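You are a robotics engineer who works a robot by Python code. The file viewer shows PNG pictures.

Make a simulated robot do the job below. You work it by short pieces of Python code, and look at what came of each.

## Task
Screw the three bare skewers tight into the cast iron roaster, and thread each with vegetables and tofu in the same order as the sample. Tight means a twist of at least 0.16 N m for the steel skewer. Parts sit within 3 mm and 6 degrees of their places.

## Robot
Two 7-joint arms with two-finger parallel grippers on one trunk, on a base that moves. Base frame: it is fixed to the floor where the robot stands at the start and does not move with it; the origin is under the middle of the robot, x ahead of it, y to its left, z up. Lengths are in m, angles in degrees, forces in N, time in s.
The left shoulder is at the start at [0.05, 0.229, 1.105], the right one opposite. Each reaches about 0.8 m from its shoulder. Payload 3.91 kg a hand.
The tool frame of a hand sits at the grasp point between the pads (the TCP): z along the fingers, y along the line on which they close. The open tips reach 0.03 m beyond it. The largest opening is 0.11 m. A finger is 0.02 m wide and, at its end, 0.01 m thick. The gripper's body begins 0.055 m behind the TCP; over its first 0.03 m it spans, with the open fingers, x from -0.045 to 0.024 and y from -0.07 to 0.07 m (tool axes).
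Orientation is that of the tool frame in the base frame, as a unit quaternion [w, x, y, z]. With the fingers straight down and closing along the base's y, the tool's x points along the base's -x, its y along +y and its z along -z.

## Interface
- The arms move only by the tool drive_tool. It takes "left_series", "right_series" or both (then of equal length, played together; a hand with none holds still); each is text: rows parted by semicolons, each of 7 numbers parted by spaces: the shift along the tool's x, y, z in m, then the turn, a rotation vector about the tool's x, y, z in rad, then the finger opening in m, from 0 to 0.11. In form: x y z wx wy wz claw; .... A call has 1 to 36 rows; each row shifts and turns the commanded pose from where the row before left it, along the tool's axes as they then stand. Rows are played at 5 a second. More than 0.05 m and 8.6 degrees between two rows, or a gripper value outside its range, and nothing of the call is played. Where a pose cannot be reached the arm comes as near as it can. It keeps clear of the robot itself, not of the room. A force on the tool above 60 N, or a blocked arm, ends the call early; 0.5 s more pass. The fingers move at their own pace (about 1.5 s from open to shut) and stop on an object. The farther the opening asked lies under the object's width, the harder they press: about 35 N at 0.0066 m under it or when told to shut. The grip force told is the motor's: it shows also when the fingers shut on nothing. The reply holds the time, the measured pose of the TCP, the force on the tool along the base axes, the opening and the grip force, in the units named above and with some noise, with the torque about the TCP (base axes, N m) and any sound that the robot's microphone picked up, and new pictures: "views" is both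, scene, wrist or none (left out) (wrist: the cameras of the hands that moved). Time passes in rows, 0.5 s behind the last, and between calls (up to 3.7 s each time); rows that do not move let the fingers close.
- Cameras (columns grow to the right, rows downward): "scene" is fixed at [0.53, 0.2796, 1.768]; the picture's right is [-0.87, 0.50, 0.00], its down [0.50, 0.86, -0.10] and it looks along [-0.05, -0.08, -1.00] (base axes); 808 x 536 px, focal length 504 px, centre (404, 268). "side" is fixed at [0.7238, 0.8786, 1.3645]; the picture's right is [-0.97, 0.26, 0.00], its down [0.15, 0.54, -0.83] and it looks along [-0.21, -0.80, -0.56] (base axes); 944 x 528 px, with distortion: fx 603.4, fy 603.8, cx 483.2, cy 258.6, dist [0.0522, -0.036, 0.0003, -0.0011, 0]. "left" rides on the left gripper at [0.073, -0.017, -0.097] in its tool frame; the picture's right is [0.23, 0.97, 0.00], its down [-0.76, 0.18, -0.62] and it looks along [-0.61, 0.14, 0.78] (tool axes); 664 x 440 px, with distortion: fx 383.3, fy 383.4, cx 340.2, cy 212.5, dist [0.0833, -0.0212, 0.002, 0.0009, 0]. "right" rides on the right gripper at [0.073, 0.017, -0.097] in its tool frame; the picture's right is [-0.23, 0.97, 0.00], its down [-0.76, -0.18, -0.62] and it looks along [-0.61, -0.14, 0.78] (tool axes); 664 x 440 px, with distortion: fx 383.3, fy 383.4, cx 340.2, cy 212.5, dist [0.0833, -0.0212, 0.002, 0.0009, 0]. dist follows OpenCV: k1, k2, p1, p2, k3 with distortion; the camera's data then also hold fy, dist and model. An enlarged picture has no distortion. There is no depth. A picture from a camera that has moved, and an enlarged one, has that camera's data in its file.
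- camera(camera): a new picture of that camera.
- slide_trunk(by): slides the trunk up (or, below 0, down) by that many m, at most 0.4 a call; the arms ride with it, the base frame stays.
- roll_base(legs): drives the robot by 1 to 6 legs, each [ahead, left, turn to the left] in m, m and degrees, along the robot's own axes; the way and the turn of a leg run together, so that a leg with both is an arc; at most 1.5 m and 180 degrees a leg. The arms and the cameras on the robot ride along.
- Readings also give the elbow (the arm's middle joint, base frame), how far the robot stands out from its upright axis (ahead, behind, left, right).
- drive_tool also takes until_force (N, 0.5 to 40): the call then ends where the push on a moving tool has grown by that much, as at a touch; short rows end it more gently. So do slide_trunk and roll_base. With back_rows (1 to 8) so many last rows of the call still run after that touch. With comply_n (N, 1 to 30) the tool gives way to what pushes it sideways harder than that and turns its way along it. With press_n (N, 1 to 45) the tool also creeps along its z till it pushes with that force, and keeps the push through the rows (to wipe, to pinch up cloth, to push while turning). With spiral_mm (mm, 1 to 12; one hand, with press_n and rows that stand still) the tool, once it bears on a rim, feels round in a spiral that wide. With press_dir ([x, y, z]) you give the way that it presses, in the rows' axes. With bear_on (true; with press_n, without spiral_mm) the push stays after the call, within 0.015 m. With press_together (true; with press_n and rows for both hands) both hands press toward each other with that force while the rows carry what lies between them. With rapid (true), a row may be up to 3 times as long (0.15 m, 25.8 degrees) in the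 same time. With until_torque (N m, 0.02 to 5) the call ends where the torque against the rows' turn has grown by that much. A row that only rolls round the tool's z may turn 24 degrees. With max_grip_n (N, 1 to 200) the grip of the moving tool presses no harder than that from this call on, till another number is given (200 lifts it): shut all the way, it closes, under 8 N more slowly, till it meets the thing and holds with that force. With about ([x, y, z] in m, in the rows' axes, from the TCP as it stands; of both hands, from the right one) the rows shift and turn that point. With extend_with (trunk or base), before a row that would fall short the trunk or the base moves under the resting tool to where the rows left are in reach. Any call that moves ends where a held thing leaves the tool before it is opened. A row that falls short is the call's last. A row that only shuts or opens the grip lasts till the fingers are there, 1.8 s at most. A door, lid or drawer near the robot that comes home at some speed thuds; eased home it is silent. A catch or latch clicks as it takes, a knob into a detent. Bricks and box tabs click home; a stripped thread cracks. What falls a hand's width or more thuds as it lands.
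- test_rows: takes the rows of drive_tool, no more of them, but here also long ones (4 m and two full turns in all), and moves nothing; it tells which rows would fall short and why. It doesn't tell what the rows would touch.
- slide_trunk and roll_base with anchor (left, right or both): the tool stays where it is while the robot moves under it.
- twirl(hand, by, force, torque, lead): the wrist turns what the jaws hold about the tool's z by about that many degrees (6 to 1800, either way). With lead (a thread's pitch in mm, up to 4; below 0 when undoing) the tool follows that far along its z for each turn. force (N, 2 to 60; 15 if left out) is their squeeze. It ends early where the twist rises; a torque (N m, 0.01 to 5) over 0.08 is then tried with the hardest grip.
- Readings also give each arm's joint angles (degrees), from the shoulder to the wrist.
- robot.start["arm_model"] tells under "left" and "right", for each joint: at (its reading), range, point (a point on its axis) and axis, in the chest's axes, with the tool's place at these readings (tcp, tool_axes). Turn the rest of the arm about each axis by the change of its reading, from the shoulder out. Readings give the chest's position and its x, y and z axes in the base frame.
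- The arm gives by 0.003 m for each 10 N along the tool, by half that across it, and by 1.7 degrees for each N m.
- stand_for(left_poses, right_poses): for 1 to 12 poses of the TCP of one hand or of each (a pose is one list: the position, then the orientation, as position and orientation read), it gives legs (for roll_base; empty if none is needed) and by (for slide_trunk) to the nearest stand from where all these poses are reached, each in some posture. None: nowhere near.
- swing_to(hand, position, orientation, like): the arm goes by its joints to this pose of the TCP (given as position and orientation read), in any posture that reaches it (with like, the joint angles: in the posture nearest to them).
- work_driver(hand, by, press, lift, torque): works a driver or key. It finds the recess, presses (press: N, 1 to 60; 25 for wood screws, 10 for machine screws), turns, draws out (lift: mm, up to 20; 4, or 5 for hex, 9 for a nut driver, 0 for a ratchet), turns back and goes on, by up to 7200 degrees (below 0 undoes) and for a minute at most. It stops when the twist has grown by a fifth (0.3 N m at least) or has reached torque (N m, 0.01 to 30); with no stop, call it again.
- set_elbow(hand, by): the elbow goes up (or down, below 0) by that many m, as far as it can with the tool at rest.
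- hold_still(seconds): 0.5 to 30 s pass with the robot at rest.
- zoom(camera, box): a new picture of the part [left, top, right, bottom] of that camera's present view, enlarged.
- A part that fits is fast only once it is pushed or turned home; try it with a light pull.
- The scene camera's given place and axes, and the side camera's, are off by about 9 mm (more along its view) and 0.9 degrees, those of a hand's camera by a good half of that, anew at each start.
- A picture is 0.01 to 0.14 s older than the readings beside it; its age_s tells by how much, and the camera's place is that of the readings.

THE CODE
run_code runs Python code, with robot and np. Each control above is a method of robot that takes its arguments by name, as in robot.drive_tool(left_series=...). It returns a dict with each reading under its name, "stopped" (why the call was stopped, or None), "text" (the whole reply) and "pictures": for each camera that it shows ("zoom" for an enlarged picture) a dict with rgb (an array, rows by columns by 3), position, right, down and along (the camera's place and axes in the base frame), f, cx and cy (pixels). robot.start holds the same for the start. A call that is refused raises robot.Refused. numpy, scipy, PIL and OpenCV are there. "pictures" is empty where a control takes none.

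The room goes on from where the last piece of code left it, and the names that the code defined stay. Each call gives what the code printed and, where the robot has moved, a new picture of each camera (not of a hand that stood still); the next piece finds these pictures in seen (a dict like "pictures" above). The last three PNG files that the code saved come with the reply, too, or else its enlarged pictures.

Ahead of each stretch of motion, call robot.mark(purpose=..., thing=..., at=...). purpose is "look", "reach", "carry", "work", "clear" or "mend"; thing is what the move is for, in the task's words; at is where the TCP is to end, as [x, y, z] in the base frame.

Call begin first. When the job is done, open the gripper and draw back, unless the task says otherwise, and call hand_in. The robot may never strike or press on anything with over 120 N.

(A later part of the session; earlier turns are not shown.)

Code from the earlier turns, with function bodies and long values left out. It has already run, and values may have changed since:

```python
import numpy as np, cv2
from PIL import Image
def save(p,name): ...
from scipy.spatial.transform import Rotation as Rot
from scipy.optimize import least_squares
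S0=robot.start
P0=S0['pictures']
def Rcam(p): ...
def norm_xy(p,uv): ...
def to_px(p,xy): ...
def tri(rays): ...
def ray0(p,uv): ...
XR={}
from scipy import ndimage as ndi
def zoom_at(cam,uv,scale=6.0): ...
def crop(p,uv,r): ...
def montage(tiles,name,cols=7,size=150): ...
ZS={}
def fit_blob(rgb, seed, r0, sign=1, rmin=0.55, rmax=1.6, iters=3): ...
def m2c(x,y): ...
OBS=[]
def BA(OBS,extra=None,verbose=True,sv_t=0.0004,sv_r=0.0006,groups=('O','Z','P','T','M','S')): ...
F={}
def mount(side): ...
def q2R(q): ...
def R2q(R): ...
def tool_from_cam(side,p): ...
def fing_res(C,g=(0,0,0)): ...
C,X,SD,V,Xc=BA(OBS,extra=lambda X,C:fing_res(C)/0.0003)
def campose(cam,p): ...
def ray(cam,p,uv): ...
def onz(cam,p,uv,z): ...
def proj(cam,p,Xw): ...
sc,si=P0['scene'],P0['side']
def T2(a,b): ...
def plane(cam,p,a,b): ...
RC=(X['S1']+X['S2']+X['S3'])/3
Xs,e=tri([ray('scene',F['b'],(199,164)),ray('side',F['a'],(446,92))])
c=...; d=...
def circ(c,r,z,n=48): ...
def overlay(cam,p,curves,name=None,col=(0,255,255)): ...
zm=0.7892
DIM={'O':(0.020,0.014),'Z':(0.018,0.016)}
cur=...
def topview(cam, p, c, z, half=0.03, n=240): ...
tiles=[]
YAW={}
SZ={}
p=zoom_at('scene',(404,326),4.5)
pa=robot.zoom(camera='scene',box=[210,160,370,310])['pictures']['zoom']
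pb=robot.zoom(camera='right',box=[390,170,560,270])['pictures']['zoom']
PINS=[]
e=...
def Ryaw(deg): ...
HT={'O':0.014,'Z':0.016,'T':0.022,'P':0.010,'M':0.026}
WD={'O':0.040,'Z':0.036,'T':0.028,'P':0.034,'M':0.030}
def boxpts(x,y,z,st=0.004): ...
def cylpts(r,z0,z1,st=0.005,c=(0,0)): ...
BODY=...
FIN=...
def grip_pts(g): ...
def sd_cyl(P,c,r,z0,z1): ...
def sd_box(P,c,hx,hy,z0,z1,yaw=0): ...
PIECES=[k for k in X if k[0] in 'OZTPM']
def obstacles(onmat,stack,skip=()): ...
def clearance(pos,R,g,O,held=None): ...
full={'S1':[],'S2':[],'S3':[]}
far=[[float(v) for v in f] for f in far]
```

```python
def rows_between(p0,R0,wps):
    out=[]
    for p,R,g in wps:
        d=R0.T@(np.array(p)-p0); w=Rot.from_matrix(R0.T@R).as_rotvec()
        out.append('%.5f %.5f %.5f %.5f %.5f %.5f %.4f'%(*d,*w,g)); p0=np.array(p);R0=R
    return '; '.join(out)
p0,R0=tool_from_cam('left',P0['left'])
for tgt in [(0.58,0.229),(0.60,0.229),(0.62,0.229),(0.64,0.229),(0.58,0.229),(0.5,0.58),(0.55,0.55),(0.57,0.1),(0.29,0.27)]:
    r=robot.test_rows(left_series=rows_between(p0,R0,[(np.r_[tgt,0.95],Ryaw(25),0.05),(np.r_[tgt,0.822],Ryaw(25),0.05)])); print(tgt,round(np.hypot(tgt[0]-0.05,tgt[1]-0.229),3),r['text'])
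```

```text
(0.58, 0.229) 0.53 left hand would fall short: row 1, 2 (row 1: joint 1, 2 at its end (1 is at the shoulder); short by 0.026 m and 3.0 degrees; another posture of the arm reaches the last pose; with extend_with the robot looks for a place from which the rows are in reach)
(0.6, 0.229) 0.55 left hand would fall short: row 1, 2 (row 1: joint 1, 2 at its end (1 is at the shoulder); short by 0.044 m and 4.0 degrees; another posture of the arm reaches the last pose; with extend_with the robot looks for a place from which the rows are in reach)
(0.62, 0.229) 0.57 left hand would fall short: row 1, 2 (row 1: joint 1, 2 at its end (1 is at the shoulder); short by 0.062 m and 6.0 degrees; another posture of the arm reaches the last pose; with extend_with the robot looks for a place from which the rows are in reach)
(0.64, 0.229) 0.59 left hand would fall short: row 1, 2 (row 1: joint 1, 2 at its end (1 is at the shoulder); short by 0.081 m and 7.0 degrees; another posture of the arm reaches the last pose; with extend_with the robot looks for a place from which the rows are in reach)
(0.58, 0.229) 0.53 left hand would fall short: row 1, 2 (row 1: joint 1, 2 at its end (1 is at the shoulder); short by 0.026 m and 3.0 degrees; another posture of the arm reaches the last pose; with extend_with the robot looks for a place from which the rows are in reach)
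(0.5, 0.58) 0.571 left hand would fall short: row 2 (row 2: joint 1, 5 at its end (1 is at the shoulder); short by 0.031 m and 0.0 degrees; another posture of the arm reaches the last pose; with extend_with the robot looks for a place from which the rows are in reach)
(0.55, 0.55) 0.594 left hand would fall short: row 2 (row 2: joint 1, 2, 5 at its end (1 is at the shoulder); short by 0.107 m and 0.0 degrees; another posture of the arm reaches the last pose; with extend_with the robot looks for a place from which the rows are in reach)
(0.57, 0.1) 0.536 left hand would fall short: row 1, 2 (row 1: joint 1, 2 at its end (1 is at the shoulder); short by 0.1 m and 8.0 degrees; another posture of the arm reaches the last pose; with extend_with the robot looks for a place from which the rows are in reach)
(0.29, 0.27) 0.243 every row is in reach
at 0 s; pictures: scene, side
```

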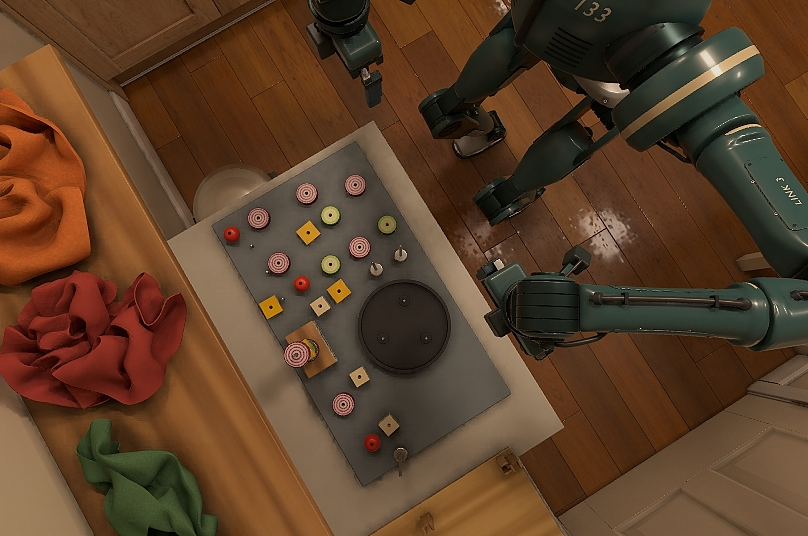

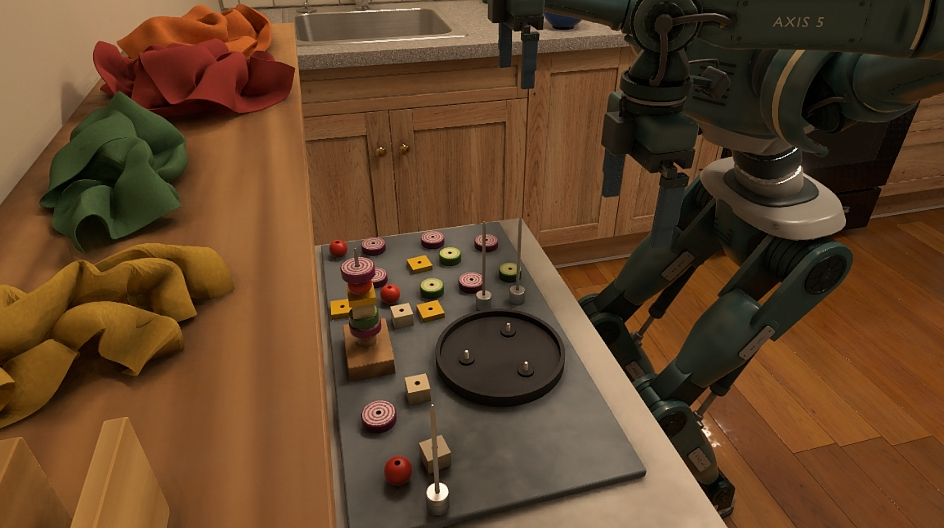

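```python
AM=S0['arm_model']
def FK(side,q):
    m=AM[side]; R=np.eye(3); t=np.zeros(3); pts=[]
    for i in range(7):
        a=np.array(m['axis'][i]); a=a/np.linalg.norm(a); p=np.array(m['point'][i]); pts.append(R@p+t)
        Ri=Rot.from_rotvec(a*np.radians(q[i]-m['at'][i])).as_matrix(); t=t+R@(p-Ri@p); R=R@Ri
    return R@np.array(m['tcp'])+t,R@np.array(m['tool_axes']).T,np.array(pts)
def chest(bx,by,h,z=1.1052): return np.array([bx,by,z]),Rot.from_euler('z',h,degrees=True).as_matrix()
def IK(side,ch,pos,R,q0,elbow_z=None,w=1e-4):
    c,Rc=ch; pl=Rc.T@(np.array(pos)-c); Rl=Rc.T@R; rg=np.array(AM[side]['range']); q0=np.clip(q0,rg[:,0]+.1,rg[:,1]-.1)
    def f(q):
        p,Rt,pts=FK(side,q); r=[(p-pl)*10,Rot.from_matrix(Rl.T@Rt).as_rotvec()*3,w*(q-q0)]
        if elbow_z is not None: r.append([0.2*(pts[3][2]+c[2]-elbow_z)])
        return np.concatenate(r)
    s=least_squares(f,q0,bounds=(rg[:,0],rg[:,1])); p,Rt,pts=FK(side,s.x)
    return s.x,np.linalg.norm(p-pl),pts@Rc.T+c
keyp=[('K1',0.905,-10),('S2',0.99,0),('K2',0.905,0),('S1',0.99,0),('K3',0.94,0),('S3',0.9,0),('Z2',.822,0),('O3',.822,0),('O1',.822,0),('M1',.825,-25),('P3',.821,0),('T2',.825,-89),('O6',.822,0),('M3',.825,10)]
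for b in [(0.07,0,-25),(0.10,0.04,-25),(0.10,0.06,-30)]:
    ch=chest(*b); print(b); q=np.array([110,30,-80,100,90,-95,30.])
    for k,z,y in keyp:
        q,e,pts=IK('left',ch,np.r_[X[k][:2],z],Ryaw(y),q,elbow_z=1.17); print('  ',k,q.round(0),round(e,4),pts[3].round(2))
```

```text
(0.07, 0, -25)
   K1 [ 140.   78. -147.  124.   94.  -79.   56.] 0.0 [0.4  0.43 1.15]
   S2 [ 129.   92. -114.  107.   93. -104.   41.] 0.0 [0.35 0.46 1.1 ]
   K2 [ 143.   86. -147.  136.   89.  -85.   73.] 0.0 [0.37 0.45 1.12]
   S1 [  79.   97.  -64.  124.  100. -101.   54.] 0.0 [0.33 0.47 1.12]
   K3 [ 94.  88. -89.  60.  88. -94.  -3.] 0.0 [0.37 0.45 1.11]
   S3 [ 57. 111. -69. 120.  95. -76.  36.] 0.0 [0.27 0.49 1.16]
   Z2 [ 115.   63. -140.  132.   79.  -62.   92.] 0.0 [0.46 0.37 1.16]
   O3 [ 108.   41. -131.  121.   88.  -58.  100.] 0.0 [0.51 0.26 1.17]
   O1 [ 104.   25. -138.   70.  120.  -58.   56.] 0.0 [0.52 0.17 1.16]
   M1 [ 100.   16. -147.   48.  139.  -62.   13.] 0.0 [0.51 0.13 1.14]
   P3 [ 107.   39. -147.   63.  128.  -58.   32.] 0.0 [0.51 0.25 1.16]
   T2 [ 123.   78. -147.   84.  100.  -67.  -63.] 0.0 [0.4  0.43 1.13]
   O6 [ 113.   68. -147.   64.  116.  -63.   11.] 0.0 [0.44 0.39 1.14]
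   M3 [ 112.   73. -147.   54.  118.  -66.    7.] 0.0 [0.43 0.41 1.13]
(0.1, 0.04, -25)
   K1 [ 129.   73. -136.  130.   93.  -77.   67.] 0.0 [0.45 0.45 1.16]
   S2 [ 129.   91. -115.  115.   96. -104.   50.] 0.0 [0.39 0.5  1.11]
   K2 [ 137.   74. -143.  141.   92.  -77.   86.] 0.0 [0.44 0.46 1.16]
   S1 [ 116.   93.  -99.  132.  101. -104.   66.] 0.0 [0.38 0.51 1.1 ]
   K3 [ 32.  98. -36.  78.  98. -87.   8.] 0.0 [0.37 0.51 1.14]
   S3 [ 51. 112. -63. 130.  94. -73.  46.] 0.0 [0.3  0.52 1.17]
   Z2 [ 110.   54. -134.  134.   78.  -62.  104.] 0.0 [0.51 0.37 1.16]
   O3 [ 106.   33. -128.  120.   88.  -59.  109.] 0.0 [0.54 0.26 1.17]
   O1 [ 104.   21. -135.   73.  118.  -58.   64.] 0.0 [0.55 0.19 1.16]
   M1 [ 102.   12. -147.   53.  139.  -60.   20.] 0.0 [0.54 0.15 1.15]
   P3 [ 109.   37. -147.   72.  124.  -55.   41.] 0.0 [0.54 0.28 1.17]
   T2 [ 125.   80. -147.   95.   94.  -68.  -53.] 0.0 [0.43 0.48 1.13]
   O6 [ 118.   71. -147.   78.  106.  -63.   23.] 0.0 [0.46 0.45 1.14]
   M3 [ 122.   81. -147.   72.  103.  -68.   21.] 0.0 [0.43 0.48 1.12]
(0.1, 0.06, -30)
   K1 [ 139.   76. -146.  133.   93.  -78.   71.] 0.0 [0.47 0.46 1.16]
   S2 [ 65.  99. -53. 119.  99. -99.  53.] 0.0 [0.39 0.51 1.13]
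   K2 [ 132.   81. -136.  144.   90.  -82.   90.] 0.0 [0.46 0.47 1.14]
   S1 [ 58. 102. -43. 135. 105. -96.  67.] 0.0 [0.38 0.52 1.14]
   K3 [ 43. 107. -55.  83. 103. -82.   9.] 0.0 [0.37 0.52 1.17]
   S3 [ 60. 117. -72. 133.  93. -74.  48.] 0.0 [0.31 0.53 1.17]
   Z2 [ 111.   56. -137.  136.   76.  -62.  109.] 0.0 [0.54 0.36 1.16]
   O3 [ 107.   35. -129.  122.   87.  -59.  112.] 0.0 [0.56 0.25 1.17]
   O1 [ 105.   26. -135.   76.  116.  -58.   68.] 0.0 [0.56 0.2  1.16]
   M1 [ 104.   18. -146.   58.  135.  -58.   25.] 0.0 [0.55 0.16 1.16]
   P3 [ 111.   43. -147.   77.  119.  -55.   46.] 0.0 [0.55 0.3  1.17]
   T2 [ 108.   91. -124.  100.   87.  -74.  -50.] 0.0 [0.43 0.49 1.1 ]
   O6 [ 124.   81. -147.   83.   98.  -68.   28.] 0.0 [0.46 0.47 1.12]
   M3 [  98.   92. -115.   77.   93.  -74.   25.] 0.0 [0.42 0.5  1.1 ]
at 0 s; pictures: none, as the robot has not moved
```

```python
def as_now(b,pos,R):
    c,Rc=chest(*b); return Rc.T@(np.array(pos)-c)+[0.001,0,1.1052],Rc.T@R
for b in [(0.16,0.0,-5),(0.17,0.0,-5),(0.175,0.0,0)]:
    ch=chest(*b); print(b); q=np.array([110,30,-80,100,90,-95,30.])
    for k,z,y in keyp:
        q,e,pts=IK('left',ch,np.r_[X[k][:2],z],Ryaw(y),q,elbow_z=1.15)
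        pp,RR=as_now(b,np.r_[X[k][:2],z],Ryaw(y))
        s=robot.stand_for(left_poses=[[float(v) for v in pp]+R2q(RR)])['text'].replace('\n',' ')
        print('  ',k,q.round(0),round(e,4),pts[3].round(2),s)
save(zoom_at('left',(500,50),2.2),'a.png'); save(zoom_at('right',(380,50),2.5),'b.png')
```

```text
(0.16, 0.0, -5)
   K1 [ 105.   56. -109.  127.   93.  -80.   65.] 0.0 [0.44 0.45 1.15] legs: [] by: 0.0
   S2 [ 113.   70. -103.  113.  101.  -95.   48.] 0.0 [0.37 0.5  1.15] legs: [] by: 0.0
   K2 [ 107.   59. -110.  138.   91.  -80.   83.] 0.0 [0.42 0.46 1.15] legs: [] by: 0.0
   S1 [ 116.   72. -102.  129.  104.  -95.   62.] 0.0 [0.36 0.5  1.15] legs: [] by: 0.0
   K3 [ 114.   70. -119.   74.   99.  -86.    6.] 0.0 [0.37 0.5  1.15] legs: [[0.0, 0.075, 0.0]] by: 0.0
   S3 [ 142.   85. -147.  127.   90.  -83.   45.] 0.0 [0.29 0.53 1.12] legs: [] by: 0.0
   Z2 [ 103.   36. -125.  133.   79.  -63.  101.] 0.0 [0.5  0.37 1.15] legs: [] by: 0.0
   O3 [ 100.   17. -119.  119.   86.  -63.  105.] 0.0 [0.53 0.27 1.15] legs: [] by: 0.0
   O1 [  99.    3. -125.   70.  113.  -62.   63.] 0.0 [0.54 0.2  1.14] legs: [[0.075, 0.0, 0.0]] by: 0.0
   M1 [  99.   -7. -139.   48.  134.  -63.   19.] 0.0 [0.53 0.15 1.14] legs: [[0.075, -0.075, 0.0]] by: 0.0
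   P3 [ 102.   19. -134.   68.  119.  -60.   41.] 0.0 [0.53 0.29 1.15] legs: [[0.075, 0.0, 0.0]] by: 0.0
   T2 [ 109.   57. -134.   92.  101.  -62.  -56.] 0.0 [0.43 0.46 1.15] legs: [] by: 0.0
   O6 [ 106.   49. -137.   74.  112.  -61.   20.] 0.0 [0.46 0.43 1.15] legs: [[0.075, 0.0, 0.0]] by: 0.0
   M3 [ 108.   55. -142.   67.  116.  -62.   16.] 0.0 [0.43 0.45 1.15] legs: [[0.075, 0.0, 0.0]] by: 0.0
(0.17, 0.0, -5)
   K1 [ 105.   56. -109.  129.   92.  -80.   67.] 0.0 [0.44 0.45 1.15] legs: [] by: 0.0
   S2 [ 114.   71. -104.  115.  101.  -95.   48.] 0.0 [0.38 0.5  1.15] legs: [] by: 0.0
   K2 [ 107.   59. -111.  140.   91.  -80.   85.] 0.0 [0.43 0.46 1.15] legs: [] by: 0.0
   S1 [ 117.   73. -103.  131.  104.  -95.   63.] 0.0 [0.36 0.51 1.15] legs: [] by: 0.0
   K3 [ 117.   72. -121.   76.   99.  -86.    7.] 0.0 [0.37 0.5  1.15] legs: [[0.075, 0.0, 0.0]] by: 0.0
   S3 [ 143.   88. -147.  129.   89.  -86.   45.] 0.0 [0.29 0.53 1.11] legs: [] by: 0.0
   Z2 [ 102.   36. -125.  134.   78.  -63.  103.] 0.0 [0.51 0.37 1.15] legs: [] by: 0.0
   O3 [ 100.   16. -119.  120.   86.  -63.  108.] 0.0 [0.54 0.27 1.15] legs: [] by: 0.0
   O1 [ 100.    4. -124.   73.  111.  -62.   65.] 0.0 [0.55 0.2  1.15] legs: [[0.0, -0.075, 0.0]] by: 0.0
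   M1 [  99.   -4. -135.   52.  129.  -63.   23.] 0.0 [0.54 0.16 1.14] legs: [[0.075, -0.075, 0.0]] by: 0.0
   P3 [ 102.   21. -132.   71.  116.  -60.   44.] 0.0 [0.54 0.3  1.15] legs: [[0.075, 0.0, 0.0]] by: 0.0
   T2 [ 110.   58. -134.   94.   99.  -63.  -54.] 0.0 [0.43 0.46 1.15] legs: [] by: 0.0
   O6 [ 107.   51. -136.   77.  110.  -61.   22.] 0.0 [0.46 0.44 1.15] legs: [[0.0, 0.075, 0.0]] by: 0.0
   M3 [ 109.   57. -141.   71.  114.  -62.   18.] 0.0 [0.44 0.46 1.15] legs: [[0.075, 0.0, 0.0]] by: 0.0
(0.175, 0.0, 0)
   K1 [ 103.   49. -107.  126.   93.  -80.   65.] 0.0 [0.44 0.45 1.15] legs: [] by: 0.0
   S2 [108.  64. -98. 112. 101. -95.  48.] 0.0 [0.37 0.5  1.15] legs: [] by: 0.0
   K2 [ 104.   52. -107.  137.   91.  -80.   83.] 0.0 [0.42 0.46 1.15] legs: [] by: 0.0
   S1 [110.  66. -96. 128. 104. -95.  62.] 0.0 [0.36 0.5  1.15] legs: [] by: 0.0
   K3 [ 109.   65. -114.   73.  100.  -86.    6.] 0.0 [0.37 0.5  1.15] legs: [[0.075, 0.0, 0.0]] by: 0.0
   S3 [ 127.   77. -134.  126.   92.  -80.   46.] 0.0 [0.3  0.53 1.14] legs: [] by: 0.0
   Z2 [ 101.   31. -123.  131.   79.  -63.  100.] 0.0 [0.5  0.37 1.15] legs: [] by: 0.0
   O3 [ 100.   11. -117.  117.   87.  -63.  105.] 0.0 [0.53 0.27 1.15] legs: [] by: 0.0
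   O1 [  99.   -3. -125.   67.  115.  -62.   62.] 0.0 [0.53 0.19 1.14] legs: [[0.075, 0.0, 0.0]] by: 0.0
   M1 [  99.  -14. -141.   44.  139.  -63.   17.] 0.0 [0.52 0.14 1.14] legs: [[0.075, -0.075, 0.0]] by: 0.0
   P3 [ 102.   13. -134.   66.  122.  -59.   39.] 0.0 [0.53 0.28 1.16] legs: [[0.075, 0.0, 0.0]] by: 0.0
   T2 [ 106.   51. -131.   91.  101.  -62.  -55.] 0.0 [0.43 0.46 1.15] legs: [] by: 0.0
   O6 [ 104.   43. -135.   73.  113.  -61.   20.] 0.0 [0.46 0.43 1.15] legs: [[0.075, 0.0, 0.0]] by: 0.0
   M3 [ 106.   49. -139.   66.  117.  -62.   16.] 0.0 [0.43 0.45 1.15] legs: [[0.075, 0.0, 0.0]] by: 0.0
at 0 s; pictures: scene, side, a.png, b.png
```

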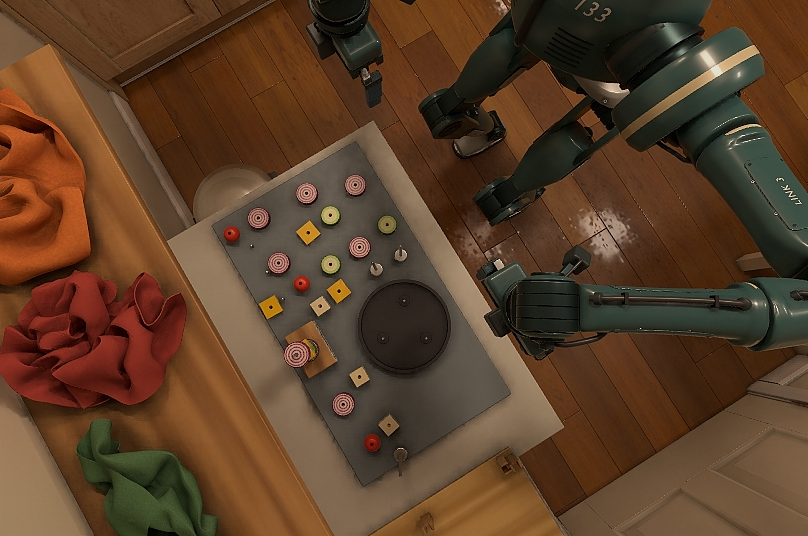

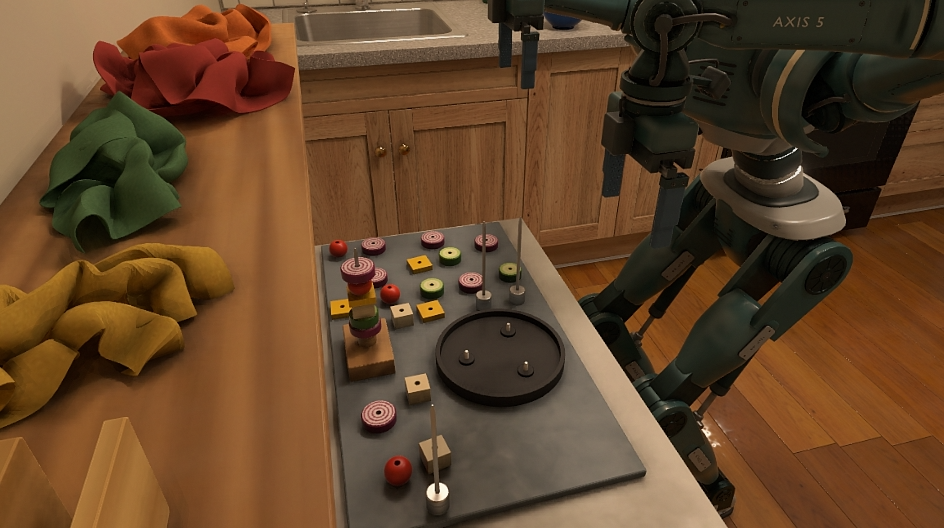

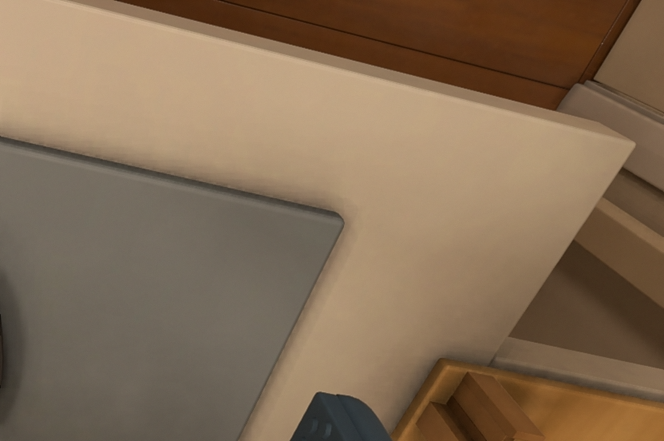

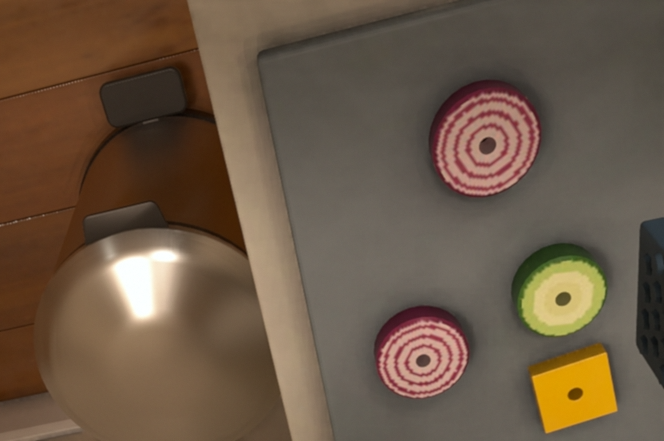

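```python
def pose(side='left'):
    p=robot.camera(camera=side)['pictures'][side]; return tool_from_cam(side,p)
def yaw_of(R): return np.degrees(np.arctan2(-R[0,1],R[1,1]))
def rounded(pts,rad):
    pts=[np.array(p,float) for p in pts]; out=[pts[0]]
    rad=rad if np.ndim(rad) else [rad]*(len(pts)-2)
    for i in range(1,len(pts)-1):
        a,b,c=pts[i-1],pts[i],pts[i+1]; la,lc=np.linalg.norm(b-a),np.linalg.norm(c-b)
        r=rad[i-1]; ra,rc=(r,r) if np.isscalar(r) else r
        ra=min(ra,la*(1 if i==1 else .5)); rc=min(rc,lc*(1 if i==len(pts)-2 else .5))
        A=b+(a-b)/la*ra; B=b+(c-b)/lc*rc
        for t in np.linspace(0,1,12): out.append((1-t)**2*A+2*t*(1-t)*b+t*t*B)
    out.append(pts[-1]); out=np.array(out)
    s=np.r_[0,np.cumsum(np.linalg.norm(np.diff(out,axis=0),axis=1))]; k=np.r_[True,np.diff(s)>1e-7]
    return out[k],s[k]
def sstep(u): u=np.clip(u,0,1); return u*u*(3-2*u)
def plan(pts,R0,R1,g0,g1,rad=0.04,vmax=0.036,acc=0.008,v0=0.004,v1=0.002,rot=(0.0,1.0),gap=(0.0,0.7),wmax=7.5):
    """rows along a rounded polyline; rot/gap: (from,to) as fraction of length, or in m if given negative 'to' (from the end)"""
    P,s=rounded(pts,rad); L=s[-1]; ss=np.linspace(0,L,400); PP=np.c_[[np.interp(ss,s,P[:,i]) for i in range(3)]].T
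    def win(w): 
        a,b=w; return (a,L+b) if b<0 else (a*L,b*L)
    w=Rot.from_matrix(R0.T@R1).as_rotvec(); a,b=win(rot); fr=sstep((ss-a)/max(b-a,1e-6)); a,b=win(gap); fg=np.clip((ss-a)/max(b-a,1e-6),0,1)
    v=np.minimum(vmax,np.minimum(np.sqrt(v0**2+2*acc*ss),np.sqrt(v1**2+2*acc*(L-ss))))
    dth=np.abs(np.gradient(fr,ss))*np.degrees(np.linalg.norm(w)); v=np.minimum(v,wmax/np.maximum(dth,1e-6))
    T=np.gradient(PP,ss,axis=0); kap=ndi.uniform_filter1d(np.linalg.norm(np.gradient(T,ss,axis=0),axis=1),25); v=np.minimum(v,np.sqrt(0.016/np.maximum(kap,1e-3)))
    t=np.r_[0,np.cumsum(np.diff(ss)/((v[1:]+v[:-1])/2))]; n=int(np.ceil(t[-1])); sk=np.interp(np.linspace(0,t[-1],n+1)[1:],t,ss)
    return [(np.array([np.interp(x,ss,PP[:,i]) for i in range(3)]),R0@Rot.from_rotvec(w*np.interp(x,ss,fr)).as_matrix(),g0+(g1-g0)*np.interp(x,ss,fg)) for x in sk]
def show(r,side='left'):
    print('t',r['time_s'],'stop',r['stopped'],'pos',r[side+'_position'],'F',r[side+'_contact_force'],'T',r[side+'_wrist_torque'],'gap',r[side+'_finger_gap'],'gripF',r[side+'_finger_force'],'q',r[side+'_joint angles'],'elb',r[side+'_elbow'],'chest',r['chest position'])
    for l in r['text'].split('\n'):
        if ':' not in l or l.split(':')[0] not in r or 'sound' in l or 'heard' in l: print('   >',l)
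pr,Rr=pose('right')
wr=plan([pr,[0.27,-0.30,1.06]],Rr,Ryaw(-45),0.11,0.11)
print(len(wr),robot.test_rows(right_series=rows_between(pr,Rr,wr))['text'])
for d in (0.56,0.575,0.59): print(d,robot.test_rows(right_series=rows_between(pr,Rr,[([0.5,-0.15,0.95],Ryaw(-70),.1),([0.05+d*np.cos(.4),-0.229+d*np.sin(.4),0.825],Ryaw(-70),.1)]))['text'])
B=(0.165,0.0,-5)
pe,Re=as_now(B,np.r_[X['K1'][:2],1.03],Ryaw(0)); print(pe,yaw_of(Re))
qe,e,pts=IK('left',chest(0.001,0,0),pe,Re,np.array([110,55,-105,125,95,-100,65.]),elbow_z=1.19); print(qe.round(1),e,pts[3])
q0=np.array(AM['left']['at'])
for t in np.linspace(0,1,11):
    p,R,pts=FK('left',q0+(qe-q0)*t); G=grip_pts(0.11)@R.T+p+[0,0,1.1052]; print(round(t,1),(p+[0,0,1.1052]).round(3),R[:,2].round(2),(pts[3]+[0,0,1.1052]).round(2),G[:,2].min().round(3))
```

```text
12 every row is in reach
0.56 every row is in reach
0.575 every row is in reach
0.59 every row is in reach
[0.35147207 0.20269517 1.03      ] 5.0
[116.8  55.4 -96.7 123.8 111.1 -94.4  73.3] 3.724276568266188e-07 [0.22354357 0.47313513 1.18972386]
0.0 [0.4   0.34  1.051] [ 0.  0. -1.] [0.14 0.49 1.25] 1.021
0.1 [0.377 0.38  1.053] [ 0.03 -0.05 -1.  ] [0.1  0.51 1.23] 1.019
0.2 [0.358 0.4   1.042] [ 0.05 -0.13 -0.99] [0.07 0.52 1.2 ] 1.004
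0.3 [0.348 0.399 1.026] [ 0.06 -0.23 -0.97] [0.05 0.53 1.17] 0.982
0.4 [0.346 0.379 1.011] [ 0.06 -0.32 -0.95] [0.06 0.54 1.13] 0.961
0.5 [0.351 0.347 1.001] [ 0.04 -0.39 -0.92] [0.08 0.54 1.1 ] 0.948
0.6 [0.357 0.307 1.   ] [ 0.   -0.42 -0.91] [0.11 0.53 1.09] 0.946
0.7 [0.36  0.266 1.005] [-0.04 -0.39 -0.92] [0.15 0.52 1.09] 0.951
0.8 [0.358 0.232 1.012] [-0.06 -0.31 -0.95] [0.18 0.51 1.11] 0.963
0.9 [0.354 0.21  1.021] [-0.05 -0.18 -0.98] [0.21 0.49 1.14] 0.979
1.0 [0.35  0.203 1.03 ] [ 0.  0. -1.] [0.22 0.47 1.19] 1.0
at 0 s; pictures: scene, side
```

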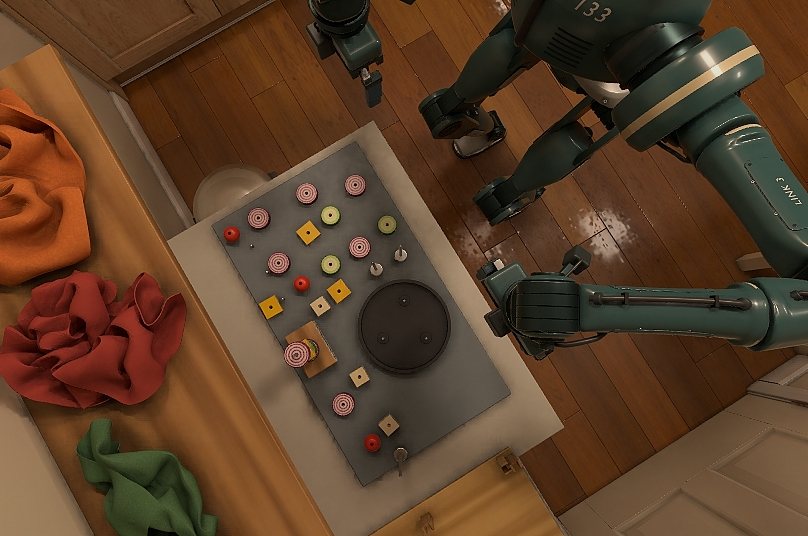

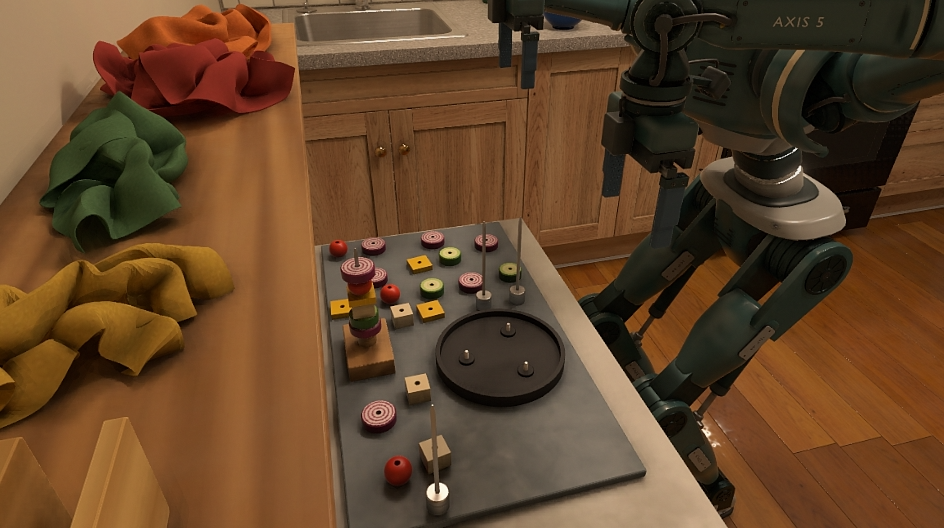

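```python
robot.mark(purpose='clear',thing='room over the vegetables for the left hand',at=[0.27,-0.30,1.06])
r=robot.drive_tool(right_series=rows_between(pr,Rr,wr)); show(r,'right'); print(r['text'])
print(pose('right')[0])
robot.mark(purpose='reach',thing='first bare skewer',at=[float(v) for v in pe])
r=robot.swing_to(hand='left',position=[float(v) for v in pe],orientation=R2q(Re),like=[float(v) for v in qe]); show(r)
p,R=pose(); print(p,np.degrees(Rot.from_matrix(Re.T@R).as_rotvec()))
```

```text
t 2.8 stop None pos [0.2703, -0.2993, 1.0591] F [0.1, 0.7, -0.1] T [0.01, -0.03, -0.02] gap 0.1101 gripF 0.0 q [114.9, 80.4, -81.2, 134.7, -62.6, 109.7, -75.4] elb [0.1149, -0.5274, 1.1372] chest [0.0014, -0.0007, 1.1055]
time_s: 2.8
left_position: [0.4008, 0.3404, 1.0504]
left_orientation: [0.0, -0.001, 1.0, 0.0]
left_contact_force: [-0.2, -0.3, -0.5]
left_wrist_torque: [0.01, -0.02, 0.02]
left_finger_gap: 0.1098
left_finger_force: 0.1
left_joint angles: [-26.4, 120.5, 35.8, 108.0, 117.4, -86.8, 33.4]
left_elbow: [0.1367, 0.4876, 1.2503]
right_position: [0.2703, -0.2993, 1.0591]
right_orientation: [0.003, 0.384, 0.924, 0.001]
right_contact_force: [0.1, 0.7, -0.1]
right_wrist_torque: [0.01, -0.03, -0.02]
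right_finger_gap: 0.1101
right_finger_force: 0.0
right_joint angles: [114.9, 80.4, -81.2, 134.7, -62.6, 109.7, -75.4]
right_elbow: [0.1149, -0.5274, 1.1372]
right joints allow a turn about the tool's z of: [250.0, -90.0]
trunk travel left (down, up): [-0.325, 0.178]
robot x, y, heading: [0.0001, -0.002, 0.1]
stands out: [0.447, 0.295, 0.564, 0.594]
chest position: [0.0014, -0.0007, 1.1055]
chest axes: [[1.0, 0.0, 0.0], [0.0, 1.0, 0.0001], [0.0, -0.0001, 1.0]]
[ 0.26992277 -0.29951281  1.05725238]
t 8.0 stop None pos [0.3511, 0.202, 1.0297] F [0.1, -0.8, -0.7] T [-0.01, 0.02, 0.0] gap 0.1098 gripF 0.0 q [114.4, 55.3, -93.6, 123.1, 110.9, -96.1, 73.6] elb [0.2247, 0.4737, 1.18] chest [0.0006, 0.0, 1.1032]
[0.35265347 0.20236733 1.02930093] [-0.00839305  0.31614538  0.03079198]
at 8 s; pictures: scene, right, left, side
```

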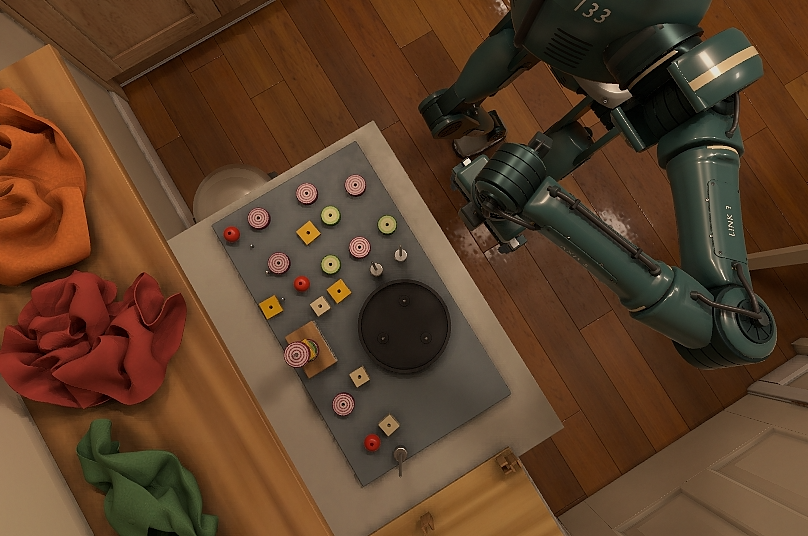

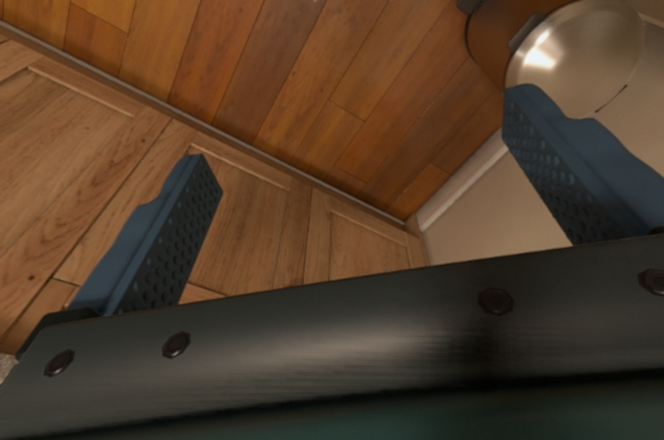

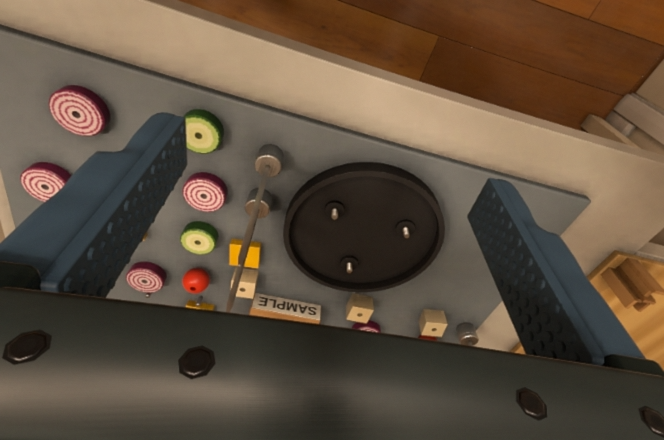

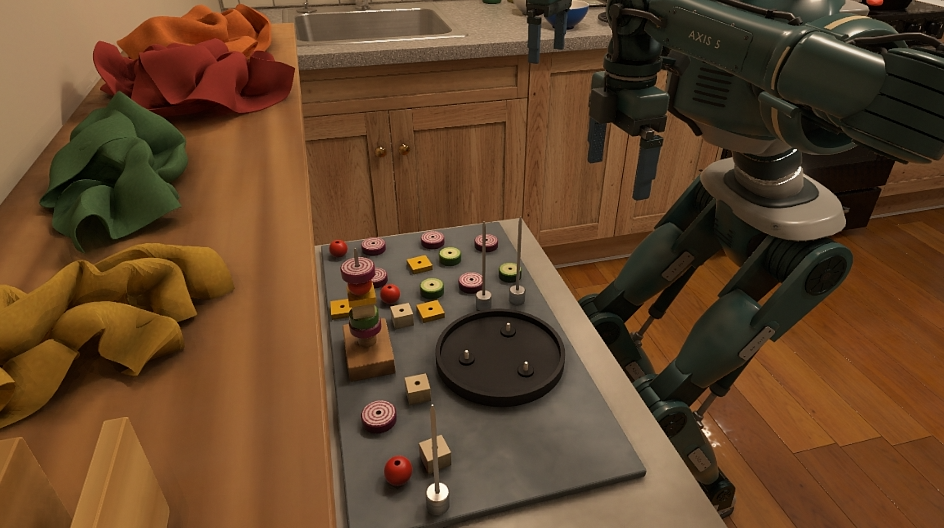

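```python
def fit_circle3d(cam,p,Xc,r,sign=1,n=None,win=None):
    """find a circle of radius r (normal n) near Xc; returns pixel centre (perspective corrected), quality"""
    a=np.linspace(0,2*np.pi,72,endpoint=False); n=np.array([0,0,1.]) if n is None else n
    e1=np.cross(n,[0,1,0]); e1/=np.linalg.norm(e1); e2=np.cross(n,e1)
    ring=proj(cam,p,Xc+r*(np.outer(np.cos(a),e1)+np.outer(np.sin(a),e2))); c0=proj(cam,p,Xc)[0]; d=ring-c0
    G=cv2.GaussianBlur(p['rgb'].astype(np.float32),(0,0),1.0); G=G[...,0]+0.5*G[...,1]; Lg=np.log(G+10)
    rr=np.linalg.norm(d,axis=1); u=d/rr[:,None]
    win=int(max(10,(0.003 if win is None else win)/r*rr.max())); st=max(1,int(rr.min()/8))
    off=np.stack(np.meshgrid(np.arange(-win,win+1,st),np.arange(-win,win+1,st)),-1).reshape(-1,1,2)
    h=max(2,0.12*rr.min())
    def smp(q): return ndi.map_coordinates(Lg,[q[...,1],q[...,0]],order=1,mode='nearest')
    sc_=np.clip(sign*(smp(ring[None,::2]+off+h*u[::2])-smp(ring[None,::2]+off-h*u[::2])),-.3,.3).mean(1); c=c0+off[np.argmax(sc_),0]
    s=np.arange(-h-2,h+2.01,0.25); k=1.0
    for it in range(3):
        q=c+k*d[:,None]+s[None,:,None]*u[:,None]; v=ndi.map_coordinates(G,[q[...,1],q[...,0]],order=1,mode='nearest')
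        dv=sign*np.gradient(ndi.gaussian_filter1d(v,2,axis=1),axis=1); e=s[dv.argmax(1)]; keep=np.ones(72,bool); A=np.c_[u,rr]
        for j in range(4):
            x=np.linalg.lstsq(A[keep],e[keep],rcond=None)[0]; res=e-A@x; keep=np.abs(res)<max(0.6,2.5*np.median(np.abs(res)))
        c=c+x[:2]; k+=x[2]
    return c,dict(k=k,inl=(np.abs(res)<max(0.7,0.03*rr.mean())).mean(),score=sc_.max())
VIEWS={}
def observe(name,keys,cam='left',add=True,fn='a.png',win=0.004):
    p=robot.camera(camera=cam)['pictures'][cam]; H,W=p['rgb'].shape[:2]; tiles=[]; new=[]
    c,R=campose(cam,p)
    for k in keys:
        xc=(X[k]-c)@R
        if xc[2]<0.03 or np.hypot(*(xc[:2]/xc[2]))>1.05: continue
        uv=proj(cam,p,X[k])[0]
        if not(12<uv[0]<W-12 and 12<uv[1]<H-12): continue
        if cam=='left' and uv[1]>283+uv[0]*0.122: continue
        z=zoom_at(cam,uv,min(6,max(3,xc[2]*25))); r,sign=(0.002,-1) if k[0]=='S' else (0.0034,1)
        q,info=fit_circle3d(cam,z,X[k],r,sign,win=win)
        ok=info['inl']>0.8 and 0.92<info['k']<1.1 and info['score']>0.12
        img,off=crop(z,q,45); tiles.append((k+(' ok' if ok else ' BAD')+' %.2f %.2f'%(info['k'],info['inl']),img,[q-off]))
        if ok: new.append(dict(cam=cam,pos=z['position'],R=Rcam(z),k=k,xy=norm_xy(z,q)[0],size=None,view=name))
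    if add: OBS.extend(new); VIEWS[name]=dict(p=p)
    if tiles and fn: montage(tiles,fn,cols=8,size=120)
    return new
new=observe('left1',PIECES+['S1','S2','S3']); VIEWS['left1']['read']=r['left_position']; VIEWS['left0']=dict(p=P0['left'],read=S0['left_position'])
def recal(sv_t=0.0008,sv_r=0.0006,extra=None,verbose=True):
    global C,X,SD,V
    C,Xn,SD,V,Xc=BA(OBS,extra=lambda X,C:np.r_[fing_res(C)/0.0003,extra(X,C) if extra else []],sv_t=sv_t,sv_r=sv_r,verbose=verbose)
    X.update(Xn); XR.update(Xn)
    if verbose:
      for v in V:
        if v in VIEWS and 'read' in VIEWS[v]:
            p=VIEWS[v]['p']; t,R=tool_from_cam('left',p); print(v,'view corr (world mm)',(Rcam(p)@V[v][:3]*1000).round(2),'rot',np.degrees(Rcam(p)@V[v][3:]).round(3),'read-cam',((VIEWS[v]['read']-t)*1000).round(2))
recal(); print({k:X[k].round(4) for k in('S1','S2','S3','K1','K2','K3')})
```

```text
cost 21.42378548758164 118
scene [-8.29 -4.16  4.46] [-0.223  0.303  1.057] sd [1.53 1.51 2.17] [0.09 0.09 0.1 ]
side [-3.44  1.26 -2.11] [ 0.675  0.333 -0.02 ] sd [1.73 1.2  2.65] [0.04 0.09 0.08]
left [ 1.11 -4.62  2.21] [ 0.263 -0.4    0.406] sd [0.27 0.25 0.39] [0.07 0.08 0.08]
right [-3.17  1.81  0.65] [-1.054 -0.05  -0.159] sd [0.38 0.35 0.39] [0.11 0.12 0.09]
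left0 view corr (world mm) [-0.6  -0.33 -0.26] rot [ 0.009 -0.005 -0.041] read-cam [ 0.24 -1.08 -0.14]
left1 view corr (world mm) [-0.6   0.47  0.34] rot [-0.013  0.01   0.039] read-cam [-1.55 -0.37  0.4 ]
{'S1': array([0.517 , 0.2492, 0.8132]), 'S2': array([0.5882, 0.2891, 0.8132]), 'S3': array([0.518 , 0.3307, 0.8132]), 'K1': array([0.532 , 0.1712, 0.9394]), 'K2': array([0.4784, 0.1718, 0.9393]), 'K3': array([0.6684, 0.4875, 0.9394])}
at 8 s; pictures: a.png
```

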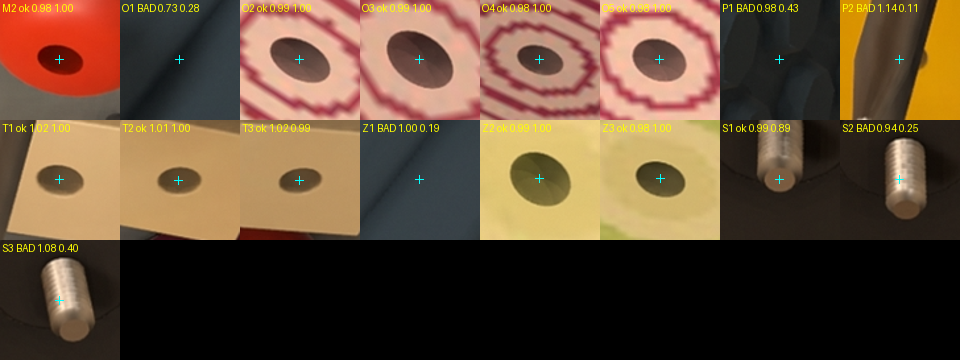

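```python
robot.mark(purpose='reach',thing='first bare skewer',at=[0.532,0.171,1.03])
r=robot.roll_base(legs=[[0.165,0.003,-5]]); show(r); print(r['robot x, y, heading'],r['right_position'])
p,R=pose(); print(p,yaw_of(R),R[:,2])
new=observe('left2',PIECES+['S1','S2','S3'],win=0.006); VIEWS['left2']['read']=r['left_position']
recal(sv_t=0.001)
```

```text
t 13.8 stop stopped in leg 1: the robot was blocked (the scanner: something stands in the base's way); the commanded pose is now the measured one pos [0.4947, 0.1754, 1.0294] F [-0.5, -0.4, 0.5] T [0.0, -0.03, 0.01] gap 0.1098 gripF 0.1 q [114.3, 55.5, -93.6, 123.3, 110.7, -96.1, 73.5] elb [0.3841, 0.4534, 1.1826] chest [0.1289, -0.002, 1.1021]
[0.1286, -0.0033, -4.0] [0.3782, -0.3195, 1.0589]
[0.49292387 0.17696978 1.02953134] 1.0715885994939043 [-8.65874739e-04 -3.12047334e-04 -9.99999576e-01]
cost 23.924310156459907 146
scene [-8.07 -4.57  5.02] [-0.241  0.319  1.038] sd [1.46 1.51 2.3 ] [0.09 0.08 0.1 ]
side [-2.84  1.08 -1.56] [ 0.674  0.328 -0.035] sd [1.69 1.24 2.8 ] [0.04 0.09 0.08]
left [ 1.04 -4.57  2.26] [ 0.286 -0.374  0.368] sd [0.26 0.24 0.39] [0.07 0.08 0.08]
right [-3.25  1.84  0.61] [-1.041 -0.022 -0.167] sd [0.37 0.34 0.39] [0.11 0.11 0.09]
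left0 view corr (world mm) [-1.02 -0.38 -0.2 ] rot [ 0.025 -0.017 -0.058] read-cam [ 0.24 -1.08 -0.14]
left1 view corr (world mm) [-0.89  0.57  0.41] rot [-0.003  0.002  0.021] read-cam [-1.55 -0.37  0.4 ]
left2 view corr (world mm) [ 0.67 -0.21 -0.01] rot [-0.022  0.021  0.029] read-cam [ 1.78 -1.57 -0.13]
at 14 s; pictures: scene, right, left, side, a.png
```

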